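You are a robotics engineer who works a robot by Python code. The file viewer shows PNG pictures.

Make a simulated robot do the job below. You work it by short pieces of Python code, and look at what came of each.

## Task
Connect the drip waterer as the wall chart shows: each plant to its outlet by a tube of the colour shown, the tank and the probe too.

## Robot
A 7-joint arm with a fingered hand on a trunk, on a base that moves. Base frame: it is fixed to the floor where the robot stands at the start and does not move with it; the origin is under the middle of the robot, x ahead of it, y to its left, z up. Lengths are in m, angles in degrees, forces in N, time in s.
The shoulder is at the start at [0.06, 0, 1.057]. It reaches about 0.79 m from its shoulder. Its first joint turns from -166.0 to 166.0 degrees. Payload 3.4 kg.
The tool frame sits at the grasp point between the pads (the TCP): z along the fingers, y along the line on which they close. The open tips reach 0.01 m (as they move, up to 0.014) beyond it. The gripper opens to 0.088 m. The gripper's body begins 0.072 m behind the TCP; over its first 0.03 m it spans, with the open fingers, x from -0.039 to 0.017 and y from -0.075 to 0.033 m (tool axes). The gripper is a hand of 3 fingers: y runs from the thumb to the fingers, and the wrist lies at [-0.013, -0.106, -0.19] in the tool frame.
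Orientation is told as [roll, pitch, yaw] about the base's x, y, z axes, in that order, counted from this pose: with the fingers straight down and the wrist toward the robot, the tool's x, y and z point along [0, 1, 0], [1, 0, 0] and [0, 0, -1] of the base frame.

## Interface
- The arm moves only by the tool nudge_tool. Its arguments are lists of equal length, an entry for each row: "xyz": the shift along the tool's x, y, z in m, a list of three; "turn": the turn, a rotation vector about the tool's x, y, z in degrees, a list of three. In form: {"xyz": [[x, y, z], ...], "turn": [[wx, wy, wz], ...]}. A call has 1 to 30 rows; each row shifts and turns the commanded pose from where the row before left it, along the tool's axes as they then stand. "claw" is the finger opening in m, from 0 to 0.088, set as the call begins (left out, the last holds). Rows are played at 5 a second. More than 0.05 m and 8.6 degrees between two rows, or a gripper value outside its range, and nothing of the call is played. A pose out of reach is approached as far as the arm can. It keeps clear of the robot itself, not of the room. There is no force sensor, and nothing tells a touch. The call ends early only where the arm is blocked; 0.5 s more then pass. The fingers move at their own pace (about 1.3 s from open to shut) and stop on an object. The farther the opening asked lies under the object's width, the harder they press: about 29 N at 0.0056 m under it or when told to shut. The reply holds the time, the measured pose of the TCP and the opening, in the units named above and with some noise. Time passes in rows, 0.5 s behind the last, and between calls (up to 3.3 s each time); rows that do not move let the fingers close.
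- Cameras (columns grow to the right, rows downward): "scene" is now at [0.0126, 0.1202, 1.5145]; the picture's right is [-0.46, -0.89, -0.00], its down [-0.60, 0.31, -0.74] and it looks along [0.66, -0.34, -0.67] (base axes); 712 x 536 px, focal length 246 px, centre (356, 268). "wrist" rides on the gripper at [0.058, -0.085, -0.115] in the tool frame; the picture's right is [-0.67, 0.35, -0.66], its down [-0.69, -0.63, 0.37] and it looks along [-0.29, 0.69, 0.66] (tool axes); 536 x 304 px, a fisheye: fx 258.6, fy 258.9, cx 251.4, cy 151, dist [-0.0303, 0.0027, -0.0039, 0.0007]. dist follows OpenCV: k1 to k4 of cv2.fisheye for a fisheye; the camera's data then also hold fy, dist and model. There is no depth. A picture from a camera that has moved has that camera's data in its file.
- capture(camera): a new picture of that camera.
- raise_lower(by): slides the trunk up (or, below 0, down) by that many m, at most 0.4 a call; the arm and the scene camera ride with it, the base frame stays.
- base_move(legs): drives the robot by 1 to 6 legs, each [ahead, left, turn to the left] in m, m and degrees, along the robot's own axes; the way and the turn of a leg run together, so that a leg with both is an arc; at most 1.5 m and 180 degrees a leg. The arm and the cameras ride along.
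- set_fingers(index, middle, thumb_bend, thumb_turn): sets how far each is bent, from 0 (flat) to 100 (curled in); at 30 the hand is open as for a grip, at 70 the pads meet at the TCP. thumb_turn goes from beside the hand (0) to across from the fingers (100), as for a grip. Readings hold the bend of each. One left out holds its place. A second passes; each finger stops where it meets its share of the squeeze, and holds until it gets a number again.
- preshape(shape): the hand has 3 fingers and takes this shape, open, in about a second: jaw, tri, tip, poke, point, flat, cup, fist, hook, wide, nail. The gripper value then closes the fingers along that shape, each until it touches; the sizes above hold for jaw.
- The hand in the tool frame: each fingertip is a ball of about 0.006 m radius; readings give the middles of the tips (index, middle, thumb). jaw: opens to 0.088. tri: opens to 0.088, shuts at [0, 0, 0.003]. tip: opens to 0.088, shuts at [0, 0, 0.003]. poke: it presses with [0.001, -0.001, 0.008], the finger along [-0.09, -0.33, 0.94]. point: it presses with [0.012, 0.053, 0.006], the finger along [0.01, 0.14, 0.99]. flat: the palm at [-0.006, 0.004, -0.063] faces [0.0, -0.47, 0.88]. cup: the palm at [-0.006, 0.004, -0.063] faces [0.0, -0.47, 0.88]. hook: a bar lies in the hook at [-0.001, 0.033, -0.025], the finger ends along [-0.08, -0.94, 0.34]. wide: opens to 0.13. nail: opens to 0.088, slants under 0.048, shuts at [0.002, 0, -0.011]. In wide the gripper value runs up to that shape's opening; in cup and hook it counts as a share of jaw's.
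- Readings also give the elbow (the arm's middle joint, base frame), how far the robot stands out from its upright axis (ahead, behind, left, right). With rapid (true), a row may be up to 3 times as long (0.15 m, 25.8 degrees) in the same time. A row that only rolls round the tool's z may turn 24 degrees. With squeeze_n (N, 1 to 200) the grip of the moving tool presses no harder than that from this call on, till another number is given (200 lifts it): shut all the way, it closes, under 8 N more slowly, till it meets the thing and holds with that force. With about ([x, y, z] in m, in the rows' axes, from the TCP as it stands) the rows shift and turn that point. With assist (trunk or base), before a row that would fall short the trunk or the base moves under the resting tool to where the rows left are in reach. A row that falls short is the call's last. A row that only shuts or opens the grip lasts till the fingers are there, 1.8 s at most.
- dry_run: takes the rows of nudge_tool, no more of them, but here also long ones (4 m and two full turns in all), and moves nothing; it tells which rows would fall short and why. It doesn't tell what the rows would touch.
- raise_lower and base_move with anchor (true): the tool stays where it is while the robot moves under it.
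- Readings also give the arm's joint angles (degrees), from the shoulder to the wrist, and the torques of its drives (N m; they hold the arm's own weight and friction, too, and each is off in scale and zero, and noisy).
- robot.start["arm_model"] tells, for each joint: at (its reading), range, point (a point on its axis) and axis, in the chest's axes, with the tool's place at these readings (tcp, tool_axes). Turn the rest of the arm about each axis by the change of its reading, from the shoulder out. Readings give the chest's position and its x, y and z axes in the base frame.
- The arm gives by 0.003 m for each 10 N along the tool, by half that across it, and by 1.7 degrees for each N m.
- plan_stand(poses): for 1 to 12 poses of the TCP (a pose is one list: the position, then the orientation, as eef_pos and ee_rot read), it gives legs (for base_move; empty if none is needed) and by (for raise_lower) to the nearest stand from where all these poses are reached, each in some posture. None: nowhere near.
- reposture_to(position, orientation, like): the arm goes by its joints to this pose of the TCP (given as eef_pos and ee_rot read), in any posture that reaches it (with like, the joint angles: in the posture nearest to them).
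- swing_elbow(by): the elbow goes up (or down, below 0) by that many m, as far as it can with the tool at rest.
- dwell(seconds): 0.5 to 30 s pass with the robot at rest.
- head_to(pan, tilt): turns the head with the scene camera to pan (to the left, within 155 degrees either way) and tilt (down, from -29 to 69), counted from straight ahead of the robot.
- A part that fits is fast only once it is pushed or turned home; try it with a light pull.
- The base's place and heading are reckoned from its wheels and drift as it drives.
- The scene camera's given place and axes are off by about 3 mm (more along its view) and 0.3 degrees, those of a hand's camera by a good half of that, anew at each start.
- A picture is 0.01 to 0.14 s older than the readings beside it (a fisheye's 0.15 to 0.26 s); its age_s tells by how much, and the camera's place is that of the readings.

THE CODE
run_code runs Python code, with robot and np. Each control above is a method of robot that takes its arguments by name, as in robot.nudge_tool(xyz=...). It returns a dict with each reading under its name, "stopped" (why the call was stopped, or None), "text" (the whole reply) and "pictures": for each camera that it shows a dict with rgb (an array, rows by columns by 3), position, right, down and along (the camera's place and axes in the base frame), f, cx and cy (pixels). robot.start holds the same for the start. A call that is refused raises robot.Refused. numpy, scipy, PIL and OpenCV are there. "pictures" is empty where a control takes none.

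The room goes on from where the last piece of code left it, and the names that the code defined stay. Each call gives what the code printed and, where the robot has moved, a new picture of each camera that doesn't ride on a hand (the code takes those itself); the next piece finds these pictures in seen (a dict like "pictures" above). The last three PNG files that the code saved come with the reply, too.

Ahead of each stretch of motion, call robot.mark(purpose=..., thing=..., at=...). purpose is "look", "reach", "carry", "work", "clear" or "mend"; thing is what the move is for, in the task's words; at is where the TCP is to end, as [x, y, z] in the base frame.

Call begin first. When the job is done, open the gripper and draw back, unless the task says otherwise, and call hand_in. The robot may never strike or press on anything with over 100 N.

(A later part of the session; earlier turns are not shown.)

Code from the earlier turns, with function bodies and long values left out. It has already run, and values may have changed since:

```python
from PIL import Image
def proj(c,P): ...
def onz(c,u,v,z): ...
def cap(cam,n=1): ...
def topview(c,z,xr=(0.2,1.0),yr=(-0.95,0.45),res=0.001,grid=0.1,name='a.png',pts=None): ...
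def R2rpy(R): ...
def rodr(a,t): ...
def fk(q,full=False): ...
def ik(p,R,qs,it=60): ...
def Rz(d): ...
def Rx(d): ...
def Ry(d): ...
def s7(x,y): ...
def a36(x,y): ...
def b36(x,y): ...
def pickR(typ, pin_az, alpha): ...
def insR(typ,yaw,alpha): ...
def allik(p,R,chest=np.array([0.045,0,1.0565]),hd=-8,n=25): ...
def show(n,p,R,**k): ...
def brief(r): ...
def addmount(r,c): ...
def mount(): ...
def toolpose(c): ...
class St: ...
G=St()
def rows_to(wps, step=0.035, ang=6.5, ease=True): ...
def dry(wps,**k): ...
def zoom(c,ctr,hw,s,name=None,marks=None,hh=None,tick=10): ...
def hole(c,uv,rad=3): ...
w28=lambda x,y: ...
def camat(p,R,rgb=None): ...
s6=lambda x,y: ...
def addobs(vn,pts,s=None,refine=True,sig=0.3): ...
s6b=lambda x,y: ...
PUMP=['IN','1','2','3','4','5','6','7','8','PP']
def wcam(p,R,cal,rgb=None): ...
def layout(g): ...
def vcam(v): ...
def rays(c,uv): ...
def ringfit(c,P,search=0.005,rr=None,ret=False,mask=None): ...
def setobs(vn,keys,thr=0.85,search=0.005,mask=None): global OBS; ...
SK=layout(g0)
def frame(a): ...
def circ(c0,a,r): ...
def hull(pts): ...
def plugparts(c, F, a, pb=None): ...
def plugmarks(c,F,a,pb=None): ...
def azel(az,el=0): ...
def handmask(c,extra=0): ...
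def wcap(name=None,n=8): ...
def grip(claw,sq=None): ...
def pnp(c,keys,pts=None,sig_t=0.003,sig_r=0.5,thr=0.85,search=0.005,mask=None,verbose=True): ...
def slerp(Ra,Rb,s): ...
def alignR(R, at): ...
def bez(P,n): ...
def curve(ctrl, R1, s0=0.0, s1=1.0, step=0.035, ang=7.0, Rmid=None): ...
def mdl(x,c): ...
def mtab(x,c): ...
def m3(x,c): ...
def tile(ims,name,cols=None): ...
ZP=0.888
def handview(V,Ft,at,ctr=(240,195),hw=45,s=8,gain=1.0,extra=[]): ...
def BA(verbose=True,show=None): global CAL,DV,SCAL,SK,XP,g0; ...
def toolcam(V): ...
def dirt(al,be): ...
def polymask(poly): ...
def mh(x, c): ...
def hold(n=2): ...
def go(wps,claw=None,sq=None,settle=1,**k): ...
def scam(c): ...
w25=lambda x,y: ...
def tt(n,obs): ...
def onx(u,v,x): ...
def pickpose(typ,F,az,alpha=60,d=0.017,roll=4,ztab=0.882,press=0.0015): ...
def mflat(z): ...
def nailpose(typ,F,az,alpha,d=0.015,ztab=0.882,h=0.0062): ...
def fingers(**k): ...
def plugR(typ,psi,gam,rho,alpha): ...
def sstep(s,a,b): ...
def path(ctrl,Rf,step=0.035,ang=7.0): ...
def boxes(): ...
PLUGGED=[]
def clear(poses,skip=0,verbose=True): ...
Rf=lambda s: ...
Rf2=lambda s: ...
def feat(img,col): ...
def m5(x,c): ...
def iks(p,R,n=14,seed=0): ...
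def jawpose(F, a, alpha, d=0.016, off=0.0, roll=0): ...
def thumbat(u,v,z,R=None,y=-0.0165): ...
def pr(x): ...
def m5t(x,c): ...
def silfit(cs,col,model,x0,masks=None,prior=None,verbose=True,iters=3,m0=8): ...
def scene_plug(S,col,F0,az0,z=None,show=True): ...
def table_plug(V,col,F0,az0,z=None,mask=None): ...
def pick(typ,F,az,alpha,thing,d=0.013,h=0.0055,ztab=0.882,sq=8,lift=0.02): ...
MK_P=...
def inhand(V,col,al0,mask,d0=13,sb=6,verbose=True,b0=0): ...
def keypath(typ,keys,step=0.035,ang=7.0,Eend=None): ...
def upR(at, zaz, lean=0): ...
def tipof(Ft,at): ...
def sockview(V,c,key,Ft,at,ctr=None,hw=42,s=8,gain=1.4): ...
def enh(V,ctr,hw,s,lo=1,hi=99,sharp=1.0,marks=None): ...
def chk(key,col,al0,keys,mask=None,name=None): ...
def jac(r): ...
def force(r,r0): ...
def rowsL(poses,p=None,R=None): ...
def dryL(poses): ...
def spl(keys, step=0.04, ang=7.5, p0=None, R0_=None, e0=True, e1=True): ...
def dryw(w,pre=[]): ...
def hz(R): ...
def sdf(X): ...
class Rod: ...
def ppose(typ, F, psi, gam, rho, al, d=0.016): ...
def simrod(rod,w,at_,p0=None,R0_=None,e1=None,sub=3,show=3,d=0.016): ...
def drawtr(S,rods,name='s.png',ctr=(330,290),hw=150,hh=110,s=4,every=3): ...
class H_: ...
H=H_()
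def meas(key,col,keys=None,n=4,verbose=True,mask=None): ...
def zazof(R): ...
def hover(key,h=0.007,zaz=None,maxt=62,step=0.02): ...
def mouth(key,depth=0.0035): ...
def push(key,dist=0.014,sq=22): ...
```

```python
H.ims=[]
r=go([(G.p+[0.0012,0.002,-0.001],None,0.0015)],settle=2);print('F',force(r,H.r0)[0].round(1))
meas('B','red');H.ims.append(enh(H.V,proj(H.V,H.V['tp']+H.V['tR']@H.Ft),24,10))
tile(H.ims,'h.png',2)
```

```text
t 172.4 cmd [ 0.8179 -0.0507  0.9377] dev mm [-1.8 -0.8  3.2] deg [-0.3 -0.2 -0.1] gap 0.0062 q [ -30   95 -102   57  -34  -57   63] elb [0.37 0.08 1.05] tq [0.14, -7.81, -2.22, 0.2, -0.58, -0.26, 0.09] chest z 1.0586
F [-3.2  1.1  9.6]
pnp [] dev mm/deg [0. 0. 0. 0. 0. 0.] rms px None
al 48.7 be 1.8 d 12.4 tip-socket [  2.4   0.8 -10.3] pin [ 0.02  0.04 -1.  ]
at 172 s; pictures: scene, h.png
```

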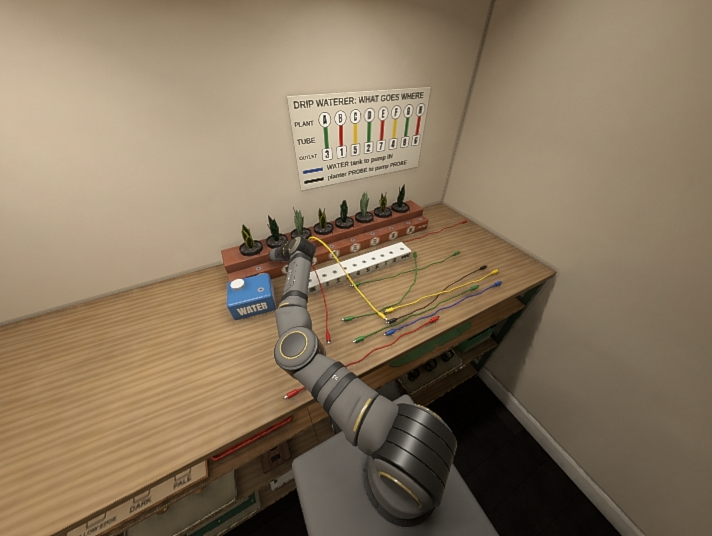

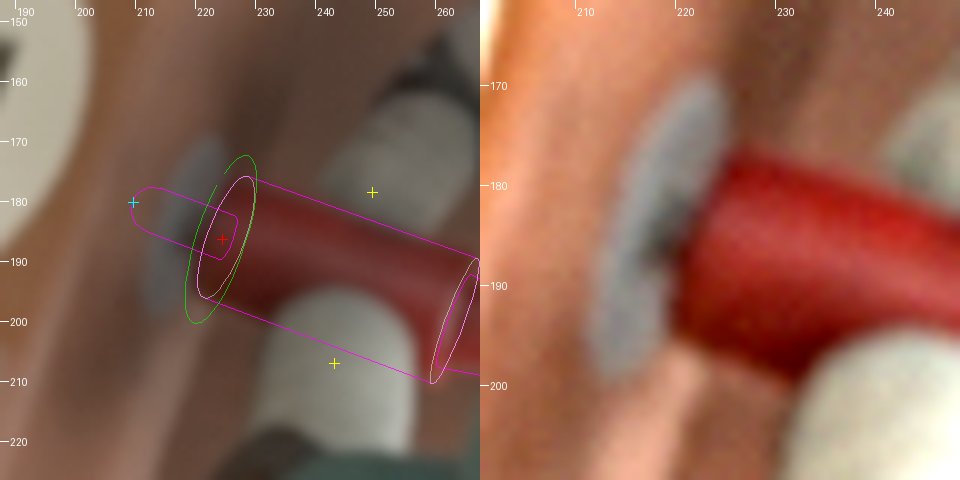

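```python
H.ims=[]
r=go([(G.p+[-0.0005,-0.0003,-0.004],None,0.002)],settle=2);print('F',force(r,H.r0)[0].round(1))
meas('B','red');H.ims.append(enh(H.V,proj(H.V,H.V['tp']+H.V['tR']@H.Ft),24,10))
tile(H.ims,'h.png',2)
```

```text
t 173.8 cmd [ 0.8174 -0.051   0.9337] dev mm [-1.  -0.2  4.7] deg [ 0.  -0.1 -0.2] gap 0.0061 q [ -30   95 -101   57  -34  -57   63] elb [0.37 0.08 1.04] tq [0.7, -6.48, -0.88, -0.14, -1.33, -0.75, 0.18] chest z 1.0587
F [-0.4  1.3 12.5]
pnp [] dev mm/deg [0. 0. 0. 0. 0. 0.] rms px None
al 47.2 be 1.6 d 12.0 tip-socket [  2.4   0.1 -13.9] pin [ 0.04  0.03 -1.  ]
at 174 s; pictures: scene, h.png
```

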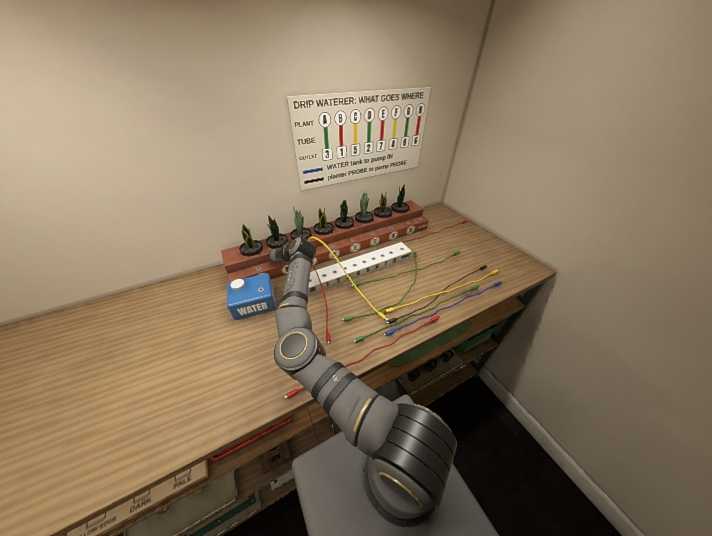

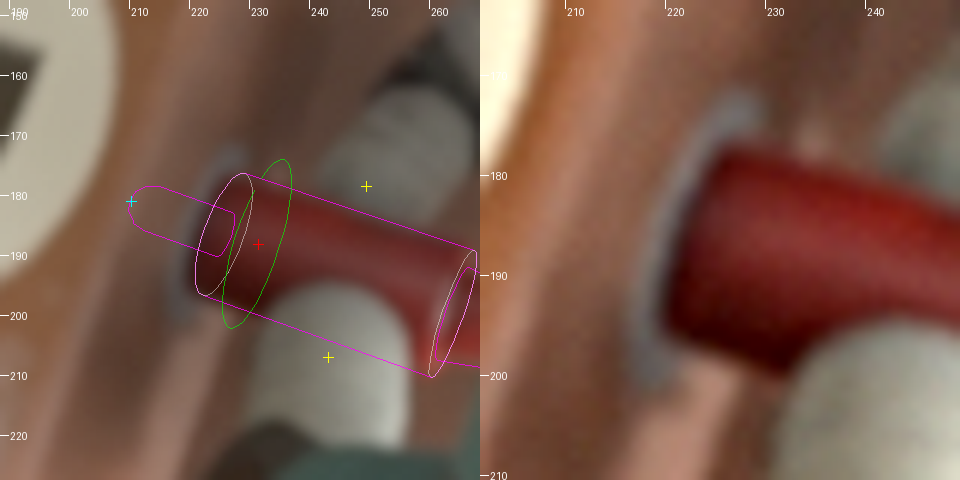

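```python
def pull(key,col,extra=0.003):
    Fz=force(G.r,H.r0)[0][2];r=go([(G.p+[0,0,0.00044*Fz+extra],None,0.0045)],settle=1);print('F',force(r,H.r0)[0].round(1))
    V=wcap(None,6);H.ims.append(enh(V,proj(V,V['tp']+V['tR']@H.Ft),24,10));return r
H.ims=[];pull('B','red');tile(H.ims,'h.png')
S=scam(cap('scene',10));topview(S,ZP,xr=(0.25,0.9),yr=(-0.8,0.3),res=0.0008,name='a.png')
```

```text
t 174.7 cmd [ 0.8174 -0.051   0.9422] dev mm [ 0.8 -0.2 -1.7] deg [-0.1  0.2  0. ] gap 0.0049 q [ -30   96 -104   57  -33  -58   64] elb [0.37 0.08 1.04] tq [0.29, -15.02, -6.83, 1.29, 1.51, 0.74, -0.01] chest z 1.0571
F [-2.9 -0.4 -3.7]
at 175 s; pictures: scene, h.png, a.png
```

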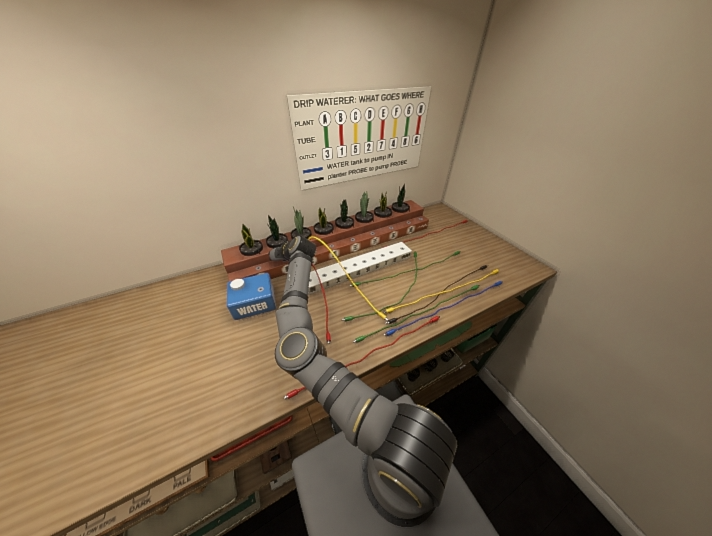

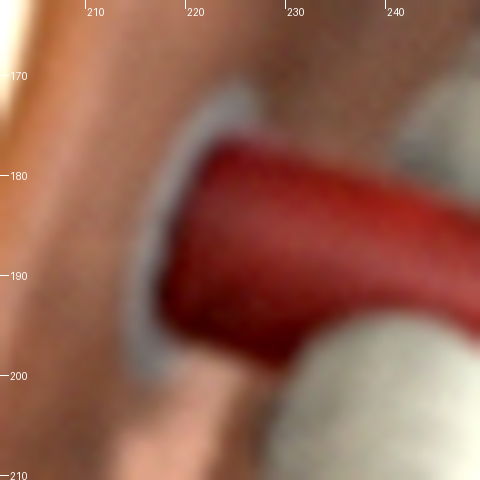

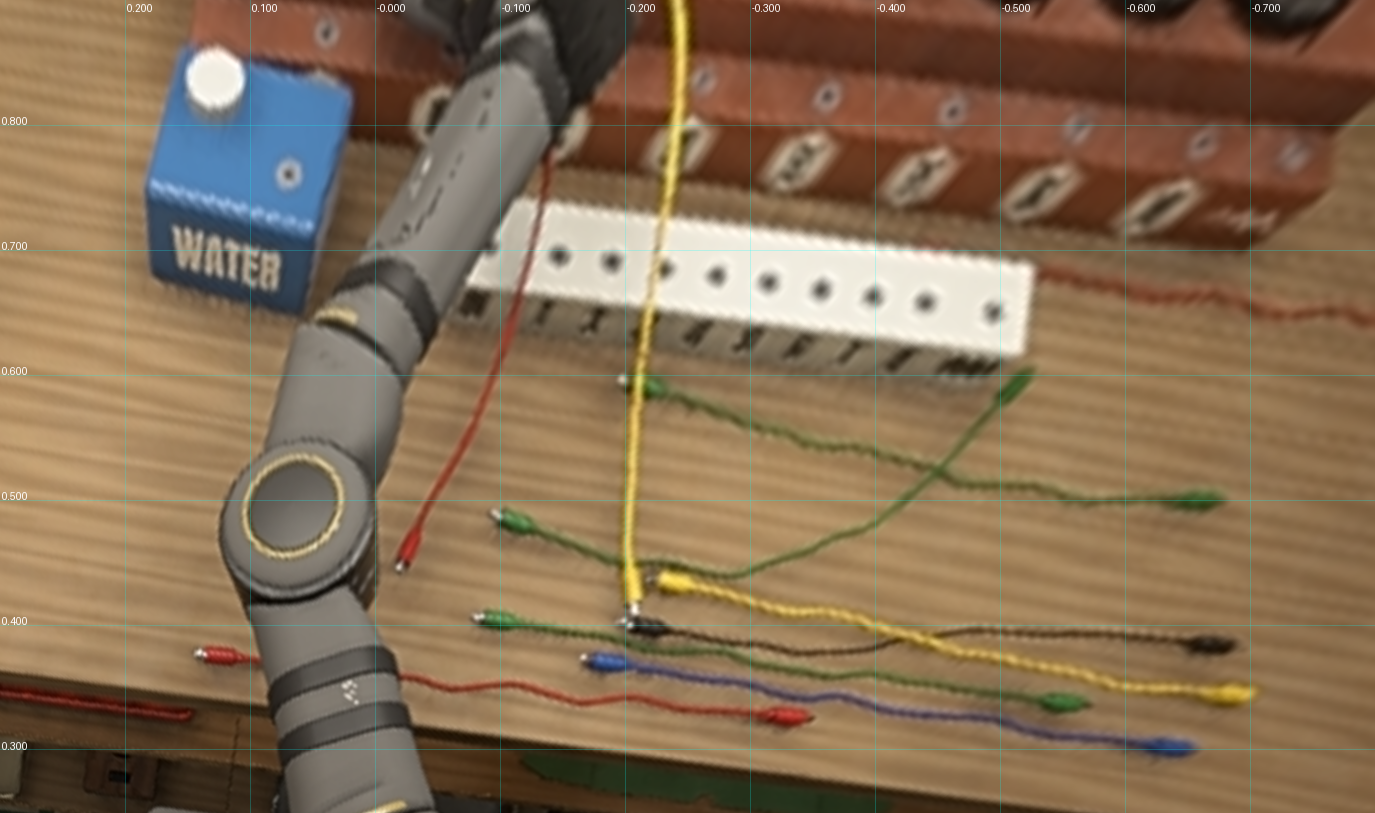

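```python
PLUGGED.append('B') if isinstance(PLUGGED,list) else PLUGGED.add('B')
def away(tcp,Rp,via=[],hov=0.03,up=0.10,back=0.05,rise=0.065):
    b=hz(G.R);keys=[(G.p-b*0.02+[0,0,0.018],None,2),(G.p-b*back+[0,0,rise],slerp(G.R,Rp,0.06))]+list(via)+[(tcp+[0,0,up],slerp(G.R,Rp,0.97)),(tcp+[0,0,hov],Rp,1.3)]
    w,idx=spl(keys);dryw(w+[(tcp,Rp)]);clear(w[1:]+[(tcp+[0,0,0.006],Rp)]);return w,idx
def goaway(w,idx,thing0,thing1,claw=0.026,tcp=None):
    robot.mark(purpose='clear',thing=thing0,at=w[idx[1]-1][0].tolist())
    r=go([(G.p,None)]+w[:idx[1]],claw=claw,sq=8,settle=0,ang=8.5,quiet=True)
    H.Vrel=wcap(None,2)
    robot.mark(purpose='reach',thing=thing1,at=(w[-1][0] if tcp is None else tcp).tolist())
    return go(w[idx[1]:],claw=0.026 if claw!=0.026 else None,settle=1,ang=8.5)
F,az=scene_plug(S,'green',np.array([0.488,-0.102,ZP]),62);print(F,az)
AL=56;tcp,Rp=nailpose('P',F,az,AL,d=0.015,h=0.0055)
w,idx=away(tcp,Rp,via=[(np.array([0.63,-0.07,1.07]),slerp(G.R,Rp,0.5))])
A=SK['A']
for al in(46,55):
  for zaz in(-35,-20,-5):
    R=upR(dirt(al,0),zaz);print(al,zaz);clear([(A-R@(np.array([0.0016,-0.002,-0.0098])+dirt(al,0)*0.014),R)])
G2=Rod([F,(0.45,-0.2,0.885),(0.44,-0.28,0.885),(0.48,-0.4,0.885),(0.53,-0.45,0.89),(0.6,-0.525,0.888)],L=0.48,Lg=0.14);print(G2.len0)
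def carrykeys(tcp,Rp,ks,AL):return [(tcp+[0,0,0.02],Rp,3)]+[ppose('P',k[0],*k[1:],AL) for k in ks]
ks=[((0.50,-0.06,1.03),65,3,62),((0.53,0.08,1.17),62,20,103),((0.57,0.16,1.26),35,40,120),((0.62,0.13,1.21),12,50,128),((0.74,0.08,1.10),3,66,140),(A+[0,0,0.05],0,82,150)]
w2,idx2=spl(carrykeys(tcp,Rp,ks,AL),p0=tcp,R0_=Rp);dryw(w2,w[::4]+[(tcp,Rp)]);clear(w2[3:])
rod=simrod(G2,w2,dirt(65,0),tcp,Rp,show=3);drawtr(S,[rod]);print(idx2)
```

```text
fit [ 487.75 -100.69   65.76] rms 0.7
[ 0.4877 -0.1007  0.888 ] 65.76163818780144
21 rows (every 1): every row is in reach

clearance mm (row, ball): {'plugB': (11, 0, 0), 'table': (1, 19, 3)}
46 -35
clearance mm (row, ball): {'step': (6, 0, 3), 'upper': (6, 0, 7), 'plants': (19, 0, 7), 'tank': (0, 0, 16)}
46 -20
clearance mm (row, ball): {'step': (6, 0, 3), 'upper': (13, 0, 7), 'tank': (17, 0, 8)}
46 -5
clearance mm (row, ball): {'step': (6, 0, 3), 'upper': (14, 0, 3), 'tank': (12, 0, 8)}
55 -35
clearance mm (row, ball): {'step': (6, 0, 3), 'upper': (7, 0, 2), 'tank': (-15, 0, 16)}
55 -20
clearance mm (row, ball): {'step': (6, 0, 3), 'upper': (14, 0, 2), 'tank': (9, 0, 8)}
55 -5
clearance mm (row, ball): {'step': (6, 0, 3), 'upper': (14, 0, 3), 'tank': (4, 0, 8)}
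0.4891137944846161
33 rows (every 2): would fall short: row 7, 8, 9, 10, 11, 12, 13, 14, 15, 16 (row 7: joint 4 at its end (1 is at the shoulder); short by 0.005 m and 3.0 degrees; another posture of the arm reaches the last pose; with assist the robot looks for a place from which the rows are in reach)

clearance mm (row, ball): {'tank': (13, 29, 16)}
2 [ 0.48 -0.11  0.91] tail [ 0.594 -0.526  0.888] 313 2 My 2 |M| 4
5 [ 0.49 -0.1   0.95] tail [ 0.585 -0.527  0.888] 302 2 My 6 |M| 6
8 [ 0.5  -0.09  0.99] tail [ 0.571 -0.515  0.888] 291 3 My 8 |M| 8
11 [ 0.51 -0.06  1.05] tail [ 0.554 -0.475  0.887] 287 0 My 7 |M| 11
14 [0.52 0.01 1.12] tail [ 0.524 -0.375  0.888] 280 -20 My 3 |M| 14
17 [0.54 0.09 1.2 ] tail [ 0.498 -0.219  0.888] 274 -48 My -2 |M| 17
20 [0.56 0.15 1.27] tail [0.467 0.014 0.901] 257 -85 My -7 |M| 23
23 [0.61 0.13 1.23] tail [0.451 0.049 0.888] 227 -86 My -10 |M| 22
26 [0.69 0.09 1.16] tail [0.45  0.049 0.887] 173 -79 My -10 |M| 17
29 [0.77 0.06 1.08] tail [0.448 0.049 0.887] 164 -52 My -10 |M| 16
32 [0.83 0.04 0.99] tail [0.447 0.049 0.888] 169 -27 My -13 |M| 17
end [0.446 0.048 0.888] 169 -25
[3, 12, 18, 22, 25, 29, 33]
at 175 s; pictures: scene, s.png
```

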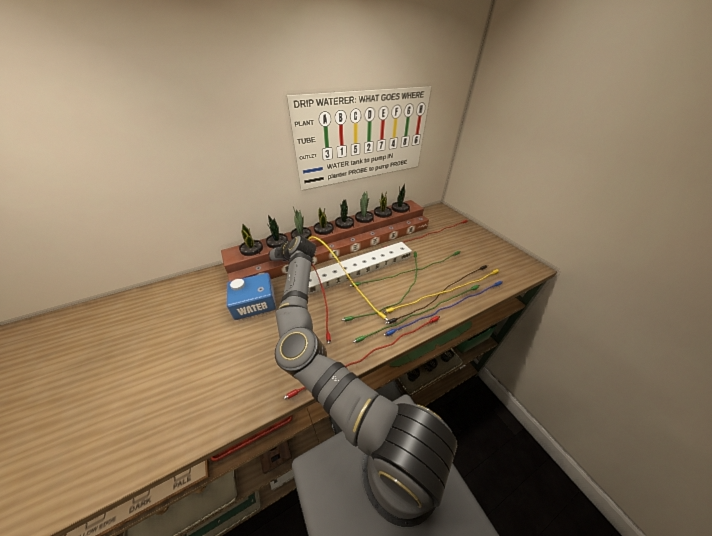

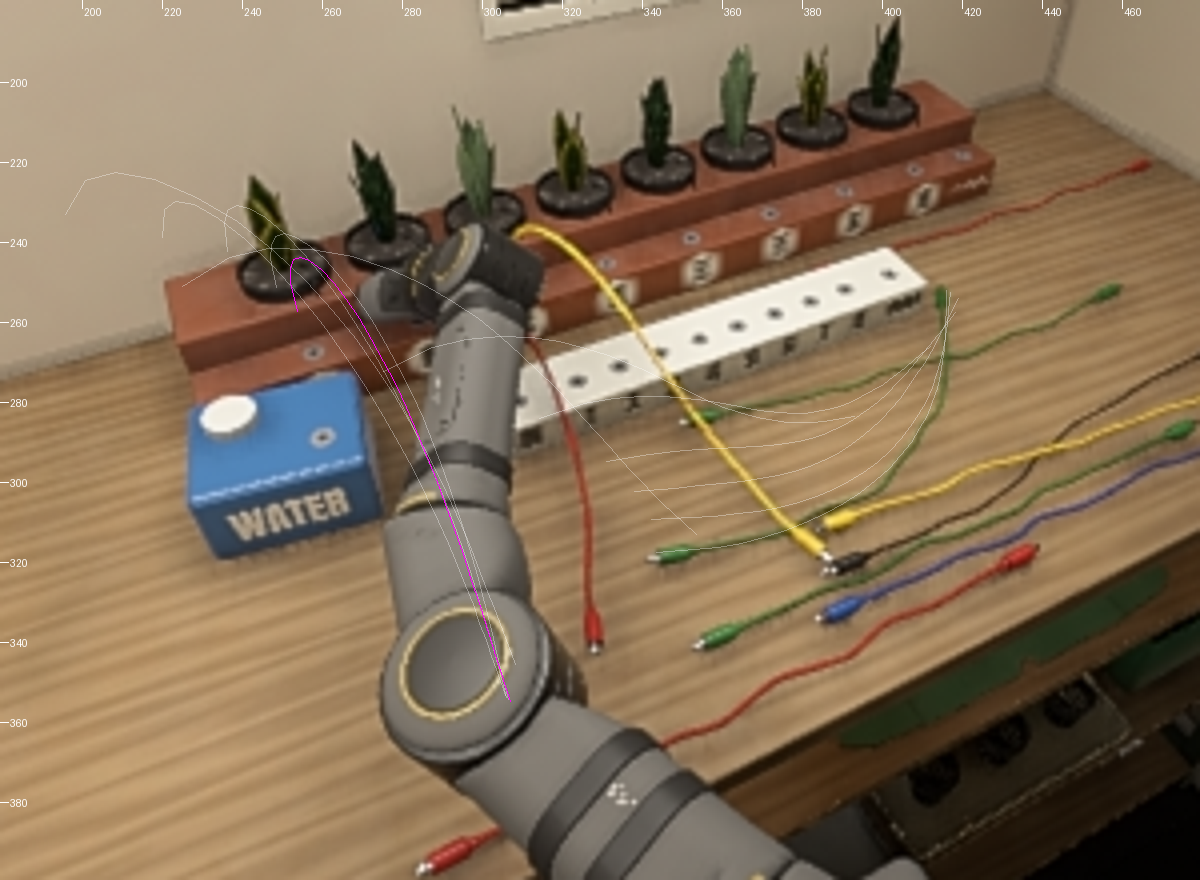

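```python
ks=[((0.55,-0.06,1.01),65,3,52),((0.585,0.05,1.13),65,15,98),((0.58,0.07,1.245),42,40,116),((0.61,0.03,1.20),28,52,125),((0.73,0.03,1.10),20,68,135),(A+[0,0,0.055],18,84,142)]
w2,idx2=spl(carrykeys(tcp,Rp,ks,AL),p0=tcp,R0_=Rp);dryw(w2,w[::4]+[(tcp,Rp)]);clear(w2[3:])
rod=simrod(G2,w2,dirt(65,0),tcp,Rp,show=3);print(idx2)
```

```text
31 rows (every 2): every row is in reach

clearance mm (row, ball): {}
2 [ 0.49 -0.11  0.91] tail [ 0.594 -0.526  0.888] 313 2 My 2 |M| 4
5 [ 0.52 -0.1   0.95] tail [ 0.585 -0.529  0.888] 299 2 My 6 |M| 6
8 [ 0.55 -0.08  1.  ] tail [ 0.569 -0.514  0.888] 282 3 My 7 |M| 8
11 [ 0.57 -0.04  1.05] tail [ 0.557 -0.456  0.888] 275 -1 My 6 |M| 11
14 [0.59 0.02 1.11] tail [ 0.55  -0.368  0.888] 271 -18 My 1 |M| 13
17 [0.59 0.05 1.2 ] tail [ 0.542 -0.254  0.888] 273 -47 My -1 |M| 18
20 [0.58 0.06 1.25] tail [ 0.493 -0.078  0.89 ] 265 -86 My -6 |M| 23
23 [0.64 0.02 1.18] tail [ 0.492 -0.079  0.887] 41 -82 My -8 |M| 18
26 [0.74 0.03 1.11] tail [ 0.49  -0.079  0.887] 161 -70 My -8 |M| 15
29 [0.82 0.04 1.02] tail [ 0.488 -0.08   0.887] 178 -36 My -8 |M| 16
30 [0.83 0.04 1.  ] tail [ 0.487 -0.081  0.887] 181 -30 My -8 |M| 16
end [ 0.486 -0.082  0.887] 181 -28
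[3, 10, 17, 21, 23, 27, 31]
at 175 s; pictures: scene
```

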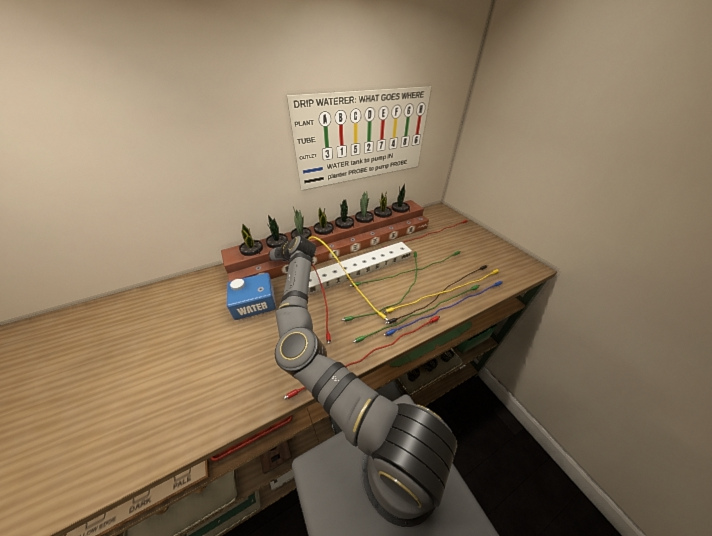

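```python
r=goaway(w,idx,'red plug in socket B','green tube plug',tcp=tcp)
V=wcap('g2a',6);F,az,im=table_plug(V,'green',F,az);print(F,az)
tile([im,Image.fromarray(H.Vrel['rgb']).resize((1072,608),Image.BICUBIC)],'h.png')
```

```text
t 181.1 cmd [ 0.4845 -0.1102  0.9076] dev mm [0.8 0.4 0. ] deg [-0.2  0.1 -0.2] gap 0.0248 q [-44  70 -85 134 -56 -91 114] elb [0.34 0.13 1.14] tq [0.17, -6.48, -5.21, -1.83, 0.8, -0.17, 0.04] chest z 1.0552
fit [ 487.54 -101.01   70.01] rms 0.66
[ 0.4875 -0.101   0.888 ] 70.00578446739713
at 181 s; pictures: scene
```

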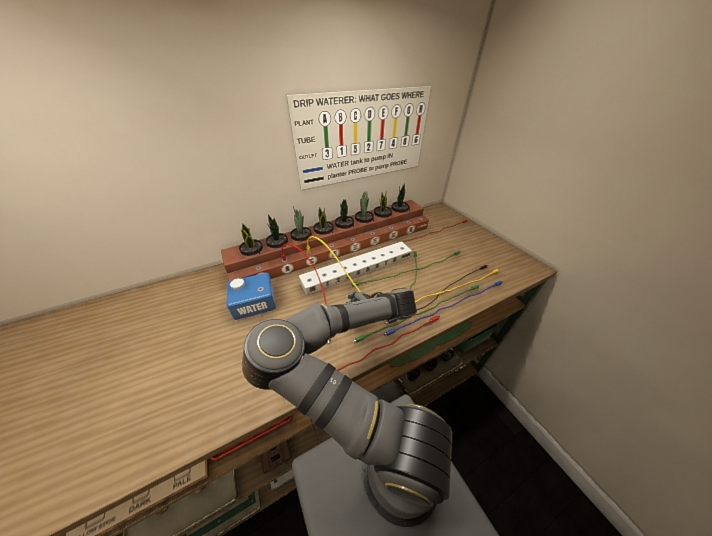

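View h.png

```text
The path h.png is not an absolute path, it should start with `/`. Maybe you meant /h.png?
```

```python
import os;print(os.getcwd())
im.save('h2.png');Image.fromarray(H.Vrel['rgb']).resize((1072,608),Image.BICUBIC).save('w2.png')
```

```text
/workdir/runs/start0
at 181 s; pictures: h2.png, w2.png
```

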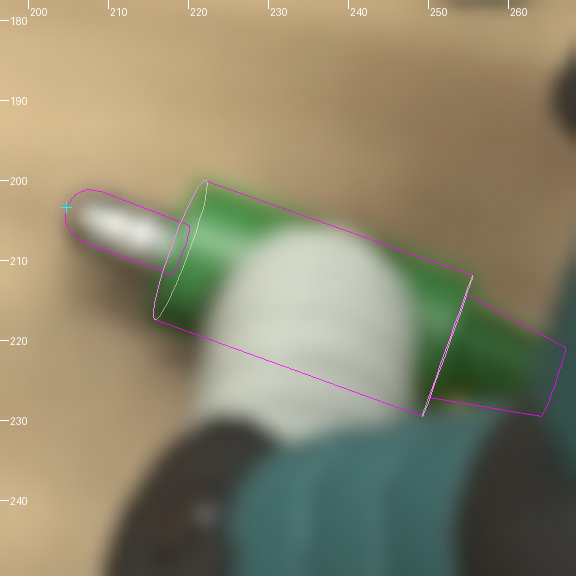

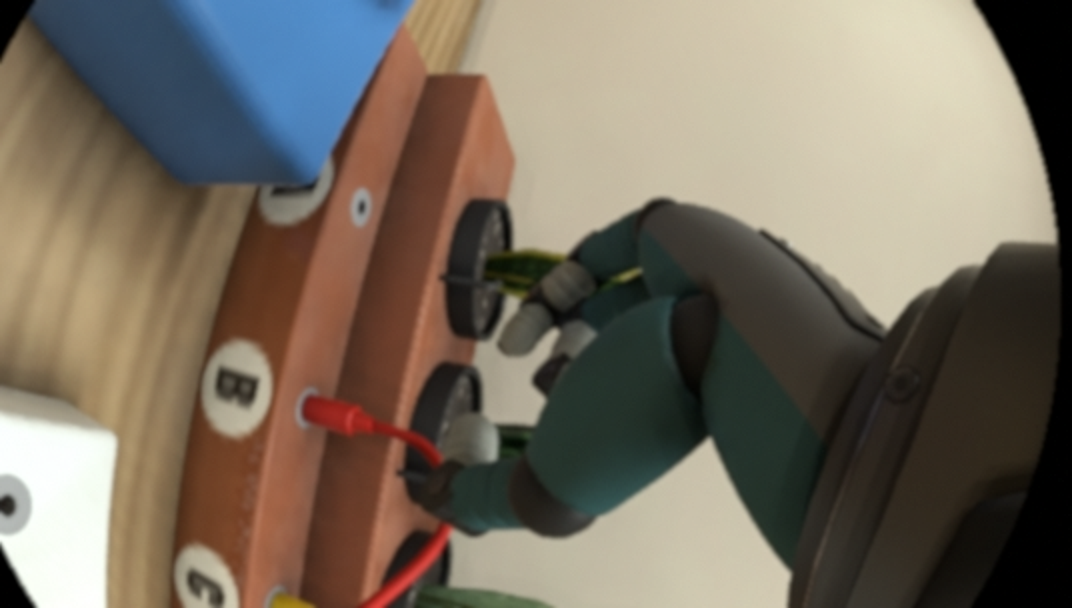

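```python
def take(F,az,AL,ks,thing,dest,d=0.015,upto=None,typ='P'):
    tcp,Rp=nailpose(typ,F,az,AL,d=d,h=0.0055)
    w,idx=spl([(tcp+[0,0,0.02],Rp,3)]+[ppose(typ,k[0],*k[1:4],k[4] if len(k)>4 else AL) for k in ks],p0=tcp,R0_=Rp);H.w,H.idx=w,idx
    dd=dryw(w,[(tcp,Rp)])
    if dd['would fall short']:return None
    robot.mark(purpose='reach',thing=thing,at=tcp.tolist())
    go([(tcp+[0,0,0.007],Rp,0.012),(tcp,Rp,0.004)],settle=0);grip(0.0,8)
    robot.mark(purpose='carry',thing=thing+' to '+dest,at=w[-1][0].tolist())
    r=go([(G.p,None)]+w[:idx[0]],settle=0,ang=8.5)
    if not 0.005<r['finger_gap']<0.0125:print('BAD GRIP');return None
    n=len(w) if upto is None else idx[upto];H.rest=w[n:];H.al,H.d,H.ims=AL,d*1e3+1,[]
    return go(w[idx[0]:n],claw=0.0,sq=10,settle=1 if upto is None else 0,ang=8.5)
NP=[0]
def show(*ims,cols=None):
    NP[0]+=1;tile(list(ims),'p%d.png'%NP[0],cols)
def wfull(V,s=2):return Image.fromarray(V['rgb']).resize((536*s,304*s),Image.BICUBIC)
ks=[((0.55,-0.06,1.01),67,3,52),((0.585,0.05,1.13),63,15,98),((0.58,0.05,1.25),34,40,120),((0.60,0.015,1.21),22,52,128),((0.73,0.03,1.10),18,68,136),(A+[0,0,0.055],18,84,142)]
r=take(F,az,AL,ks,'green tube plug','planter socket A')
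if r:
    meas('A','green');show(*H.ims,wfull(H.V))
```

```text
32 rows (every 2): every row is in reach

Traceback (most recent call last):
  File "code110", line 19, in <module>
    r=take(F,az,AL,ks,'green tube plug','planter socket A')
  File "code110", line 6, in take
    if dd['would fall short']:return None
       ~~^^^^^^^^^^^^^^^^^^^^
KeyError: 'would fall short'
at 181 s; pictures: scene
```

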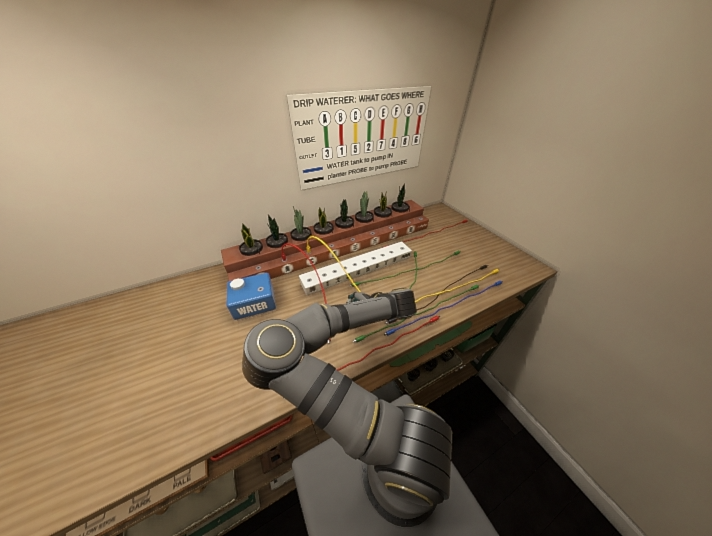

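```python
def take(F,az,AL,ks,thing,dest,d=0.015,upto=None,typ='P'):
    tcp,Rp=nailpose(typ,F,az,AL,d=d,h=0.0055)
    w,idx=spl([(tcp+[0,0,0.02],Rp,3)]+[ppose(typ,k[0],*k[1:4],k[4] if len(k)>4 else AL) for k in ks],p0=tcp,R0_=Rp);H.w,H.idx=w,idx
    dd=dryw(w,[(tcp,Rp)])
    if dd.get('would fall short'):return None
    robot.mark(purpose='reach',thing=thing,at=tcp.tolist())
    go([(tcp+[0,0,0.007],Rp,0.012),(tcp,Rp,0.004)],settle=0);grip(0.0,8)
    robot.mark(purpose='carry',thing=thing+' to '+dest,at=w[-1][0].tolist())
    r=go([(G.p,None)]+w[:idx[0]],settle=0,ang=8.5)
    if not 0.005<r['finger_gap']<0.0125:print('BAD GRIP');return None
    n=len(w) if upto is None else idx[upto];H.rest=w[n:];H.al,H.d,H.ims=AL,d*1e3+1,[]
    return go(w[idx[0]:n],claw=0.0,sq=10,settle=1 if upto is None else 0,ang=8.5)
r=take(F,az,AL,ks,'green tube plug','planter socket A')
if r:
    meas('A','green');show(*H.ims,wfull(H.V))
```

```text
32 rows (every 2): every row is in reach

t 182.2 cmd [ 0.4851 -0.1108  0.8776] dev mm [-1.1 -0.  -0.9] deg [-0.3 -0.1 -0.1] gap 0.0248 q [-39  73 -79 131 -53 -94 108] elb [0.35 0.11 1.12] tq [0.23, -6.64, -4.76, -0.78, 0.37, -0.12, -0.04] chest z 1.0554
t 183.1 gap 0.0103 tips [[0.0025, 0.0087, -0.0099], [-0.0083, -0.0029, -0.04], [0.0022, -0.0139, -0.0106]] bend [74.0, 93.0, 50.0, 100.0] dev [-1.3 -0.  -1.4] tq [-0.05, -7.31, -5.12, -0.9, 0.34, -0.24, 0.02]
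t 184.6 cmd [ 0.4878 -0.1098  0.9113] dev mm [-0.7  0.1 -0.7] deg [-0.1  0.1  0. ] gap 0.0072 q [-42  71 -85 132 -56 -95 110] elb [0.34 0.12 1.14] tq [0.43, -7.52, -5.23, -1.26, 0.81, -0.31, 0.0] chest z 1.0552
t 191.1 cmd [0.8279 0.0444 0.9989] dev mm [ 0.3 -0.5 -2.6] deg [-0.  -0.1 -0.4] gap 0.0052 q [-40  91 -99  63 -24 -58  45] elb [0.36 0.12 1.06] tq [0.28, -12.6, -5.75, 0.36, 0.82, 0.11, 0.04] chest z 1.0568
pnp [] dev mm/deg [0. 0. 0. 0. 0. 0.] rms px None
al 89.4 be -0.5 d 15.2 tip-socket [-14.    6.9  49.4] pin [-0.43  0.21 -0.88]
at 191 s; pictures: scene
```

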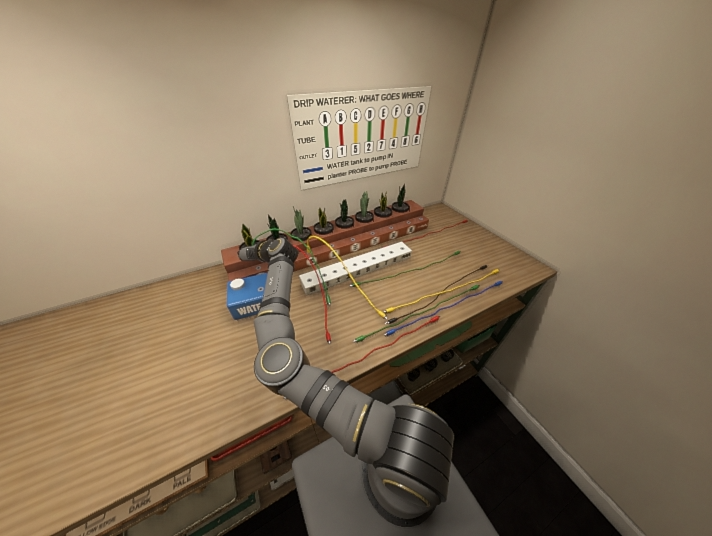

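```python
def show(*ims,cols=None):
    NP[0]+=1;w_=max(i.width for i in ims);cols=cols or max(1,min(len(ims),1700//w_));tile(list(ims),'p%d.png'%NP[0],cols)
meas('A','green');show(*H.ims);show(wfull(H.V))
S=scam(cap('scene',4));show(zoom(S,(305,280),85,6))
```

```text
pnp [] dev mm/deg [0. 0. 0. 0. 0. 0.] rms px None
al 90.2 be -0.7 d 15.2 tip-socket [-14.3   6.9  49.6] pin [-0.45  0.21 -0.87]
at 191 s; pictures: p2.png, p3.png, p4.png
```

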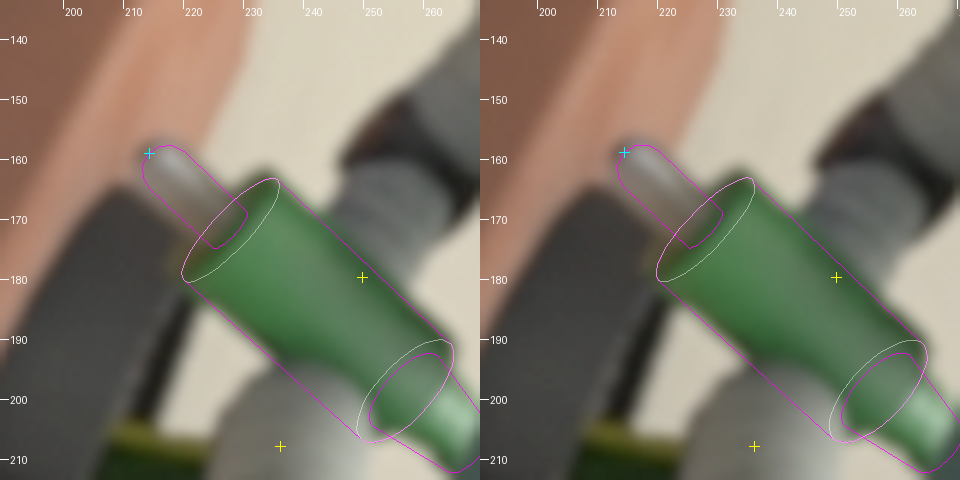

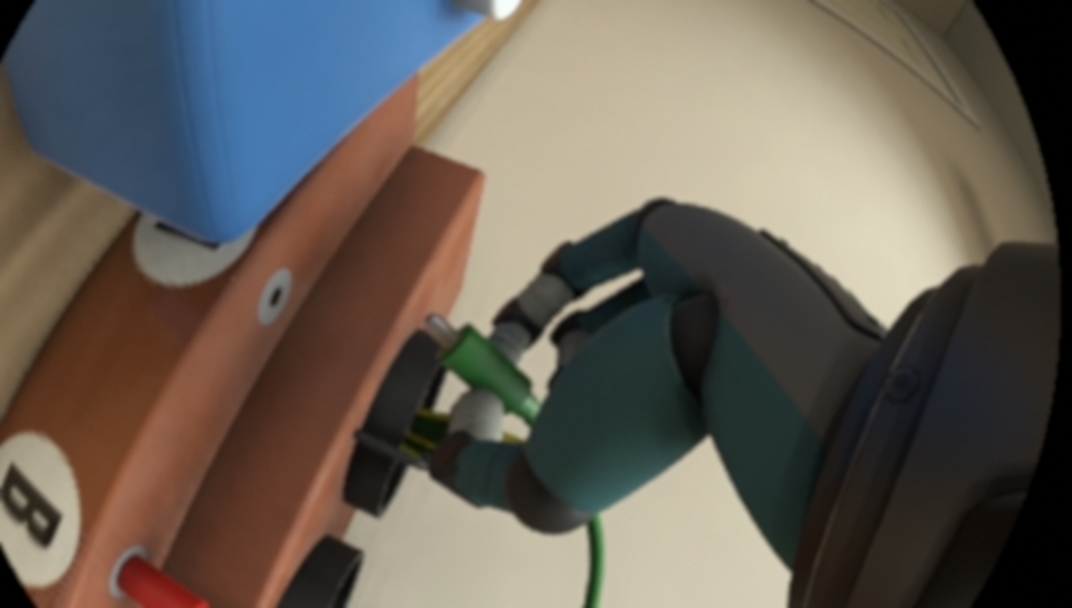

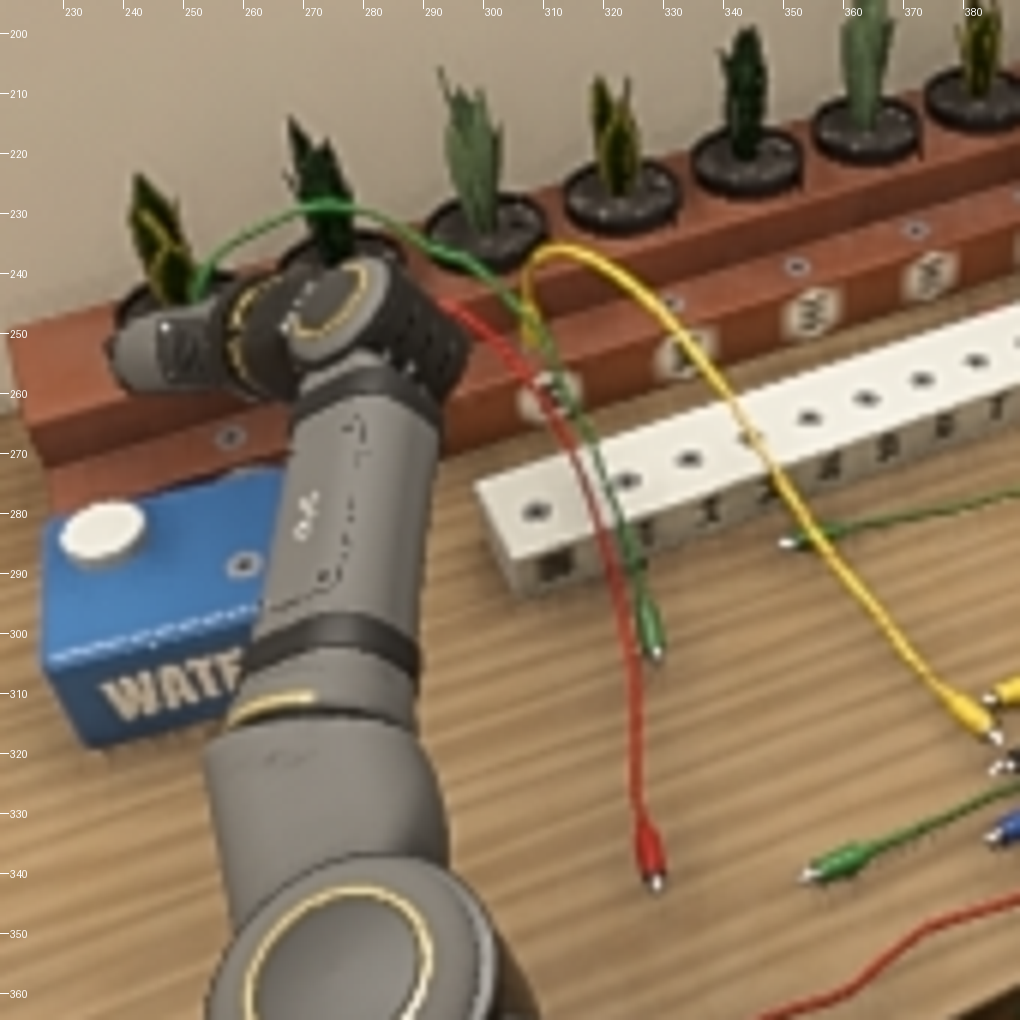

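```python
Fw=G.p+G.R@H.Ft;aw=G.R@H.at;tl=onz(S,np.array([328.5,302.]),0.889);print(Fw,aw,tl)
rod=Rod([Fw,Fw-aw*0.04,Fw-aw*0.06+[-0.03,-0.07,0.03],(0.68,-0.11,1.03),tl],L=0.48,Lg=0.14,mu=2);print(rod.len0)
for i in range(30):rod.step((Fw,aw))
print(rod.tail(),(G.R.T@rod.moment()).round(1));show(zoom(S,(305,280),85,5,marks=[(proj(S,rod.X),(255,0,255))]))
for zaz,tilt,dp in[(-20,75,(0,0,0.01)),(0,60,(0,0,0)),(5,72,(-0.01,0,0.01)),(15,72,(-0.01,0,0.01))]:
    R=upR(dirt(tilt,0),zaz);w,_=spl([(G.p+dp,R)]);print(zaz,tilt);clear(w[-1:]);simrod(rod,w,H.at,show=99)
```

```text
Traceback (most recent call last):
  File "code113", line 2, in <module>
    Fw=G.p+G.R@H.Ft;aw=G.R@H.at;tl=onz(S,np.array([328.5,302.]),0.889);print(Fw,aw,tl)
                                   ~~~^^^^^^^^^^^^^^^^^^^^^^^^^^^^^^^^
TypeError: onz() missing 1 required positional argument: 'z'
at 191 s; pictures: none, as the robot has not moved
```

```python
Fw=G.p+G.R@H.Ft;aw=G.R@H.at;tl=onz(S,328.5,302.,0.889);print(Fw,aw,tl)
rod=Rod([Fw,Fw-aw*0.04,Fw-aw*0.06+[-0.03,-0.07,0.03],(0.68,-0.11,1.03),tl],L=0.48,Lg=0.14,mu=2);print(rod.len0)
for i in range(30):rod.step((Fw,aw))
print(rod.tail(),(G.R.T@rod.moment()).round(1));show(zoom(S,(305,280),85,5,marks=[(proj(S,rod.X),(255,0,255))]))
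for zaz,tilt,dp in[(-20,75,(0,0,0.01)),(0,60,(0,0,0)),(5,72,(-0.01,0,0.01)),(15,72,(-0.01,0,0.01))]:
    R=upR(dirt(tilt,0),zaz);w,_=spl([(G.p+dp,R)]);print(zaz,tilt);clear(w[-1:]);simrod(rod,w,H.at,show=99)
```

```text
[0.8101 0.0509 0.9895] [-0.4479  0.2077 -0.8696] [ 0.5722 -0.094   0.889 ]
0.4754727536477716
(array([ 0.572, -0.096,  0.888]), 162, -23) [ 0.1  4.2 16. ]
-20 75
clearance mm (row, ball): {}
2 [0.83 0.04 1.01] tail [ 0.572 -0.097  0.888] 163 -22 My 3 |M| 17
end [ 0.572 -0.097  0.887] 163 -22
0 60
clearance mm (row, ball): {}
3 [0.83 0.04 1.  ] tail [ 0.572 -0.097  0.888] 163 -23 My -2 |M| 19
end [ 0.573 -0.098  0.888] 165 -23
5 72
clearance mm (row, ball): {}
4 [0.82 0.04 1.01] tail [ 0.572 -0.097  0.888] 163 -22 My -4 |M| 18
end [ 0.572 -0.098  0.888] 163 -22
15 72
clearance mm (row, ball): {}
5 [0.82 0.04 1.01] tail [ 0.572 -0.097  0.887] 164 -23 My -7 |M| 18
end [ 0.572 -0.098  0.887] 164 -24
at 191 s; pictures: p5.png
```

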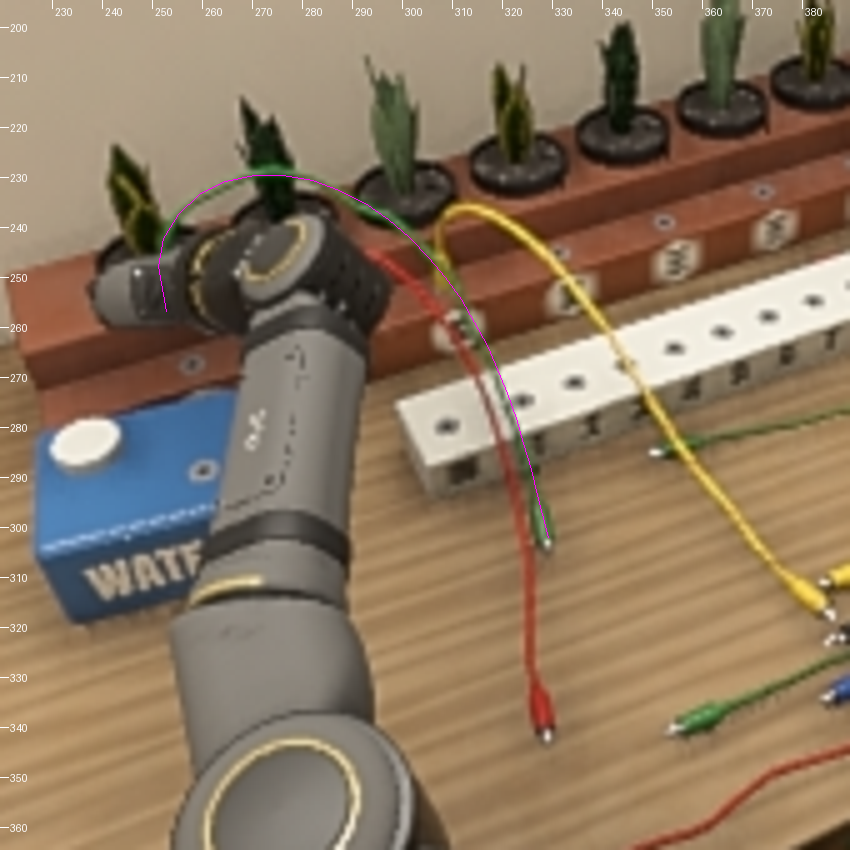

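```python
def meas(key,col,keys=None,n=4,verbose=True,mask=None,ring=True):
    V=wcap(None,n);Ft,at,x=inhand(V,col,H.al,MK_P if mask is None else mask,d0=H.d,b0=0,sb=2,verbose=False);H.al=x[3];H.d=x[5]
    near=[k for k in (sorted(SK,key=lambda k:np.linalg.norm(SK[k]-SK[key]))[:4] if keys is None else keys) if k not in PLUGGED and (k in PUMP)==(key in PUMP)]
    c=pnp(V,near if ring else [],verbose=verbose and ring,search=0.004)
    if ring and np.allclose(c['tp'],V['tp']) and key in near:c=pnp(V,[key],verbose=verbose,search=0.009,thr=0.8)
    H.V,H.c,H.Ft,H.at=V,c,Ft,at;H.e=c['tp']+c['tR']@tipof(Ft,at)-SK[key];H.dev=c['tp']-G.p;H.pin=c['tR']@at
    if verbose:print('al %.1f be %.1f d %.1f'%(x[3],x[4],x[5]),'tip-socket',(H.e*1e3).round(1),'pin',H.pin.round(2))
    H.ims.append(sockview(V,c,key,Ft,at,hw=40,s=6))
H.ims=[];meas('A','green');print(ringfit(H.V,SK['A'],0.009))
g=H.Ft-H.at*H.d*1e-3
for zaz in(-20,-12,-5):
  for tilt,al in((64,90),(58,58)):
    R=upR(dirt(tilt,0),zaz);p=A-[0,0,0.003 if al>80 else 0.012]-R@(g+dirt(al,0)*0.025);print(zaz,tilt,al);clear([(p,R)])
```

```text
pnp [] dev mm/deg [0. 0. 0. 0. 0. 0.] rms px None
pnp ['A'] dev mm/deg [-0.65  1.07 -0.78  0.03  0.02 -0.  ] rms px 0.0
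al 90.3 be -0.7 d 15.2 tip-socket [-15.    8.   48.8] pin [-0.45  0.21 -0.87]
(array([137.1643, 147.8153]), np.float64(0.6948831900219834), array([0.8222, 0.0453, 0.9313]), np.float64(0.008201))
-20 64 90
clearance mm (row, ball): {'step': (11, 0, 3), 'upper': (2, 0, 2), 'plants': (18, 0, 2), 'tank': (9, 0, 10)}
-20 58 58
clearance mm (row, ball): {'step': (4, 0, 3), 'upper': (13, 0, 2), 'tank': (5, 0, 10)}
-12 64 90
clearance mm (row, ball): {'pump': (19, 0, 16), 'step': (11, 0, 3), 'upper': (5, 0, 3), 'tank': (10, 0, 10)}
-12 58 58
clearance mm (row, ball): {'step': (4, 0, 3), 'upper': (16, 0, 3), 'tank': (3, 0, 8)}
-5 64 90
clearance mm (row, ball): {'pump': (8, 0, 16), 'step': (11, 0, 3), 'upper': (1, 0, 3), 'plants': (17, 0, 3), 'tank': (9, 0, 8)}
-5 58 58
clearance mm (row, ball): {'pump': (13, 0, 16), 'step': (4, 0, 3), 'upper': (12, 0, 3), 'tank': (1, 0, 8)}
at 191 s; pictures: none, as the robot has not moved
```

```python
H.ims=[]
hover('A',h=0.006,zaz=-14,maxt=63)
meas('A','green')
robot.mark(purpose='work',thing='push green plug into planter socket A',at=(G.p+[-0.012,0.003,-0.014]).tolist())
if np.linalg.norm(H.e[:2])<0.005:
    mouth('A');meas('A','green');H.ims.append(enh(H.V,proj(H.c,SK['A']),24,10))
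show(*H.ims)
```

```text
clearance mm (row, ball): {'upper': (3, 0, 0), 'plants': (17, 0, 0), 'tank': (20, 0, 10)}
t 192.6 cmd [0.8431 0.0397 0.9571] dev mm [-0.5  0.8 -1.7] deg [-0.5 -0.1 -0.2] gap 0.0052 q [-33  94 -97  53 -20 -57  35] elb [0.37 0.09 1.04] tq [-0.29, -13.09, -4.7, 1.09, 0.81, 0.12, -0.01] chest z 1.0568
pnp [] dev mm/deg [0. 0. 0. 0. 0. 0.] rms px None
pnp [] dev mm/deg [0. 0. 0. 0. 0. 0.] rms px None
al 94.2 be 0.5 d 15.3 tip-socket [-1.8 -0.6  8.2] pin [-0.5   0.15 -0.86]
t 194.2 cmd [0.8448 0.0403 0.9454] dev mm [ 1.3  0.5 -1.2] deg [-0.3  0.1 -0.2] gap 0.0034 q [-32  95 -96  51 -19 -56  34] elb [0.37 0.09 1.04] tq [-0.62, -12.37, -4.31, -0.02, 0.53, -0.17, 0.09] chest z 1.0568
F [-0.2 -1.1  1.7]
pnp [] dev mm/deg [0. 0. 0. 0. 0. 0.] rms px None
pnp [] dev mm/deg [0. 0. 0. 0. 0. 0.] rms px None
al 83.4 be 0.3 d 9.9 tip-socket [ 4.6  0.7 -0.2] pin [-0.33  0.1  -0.94]
at 194 s; pictures: scene, p6.png
```

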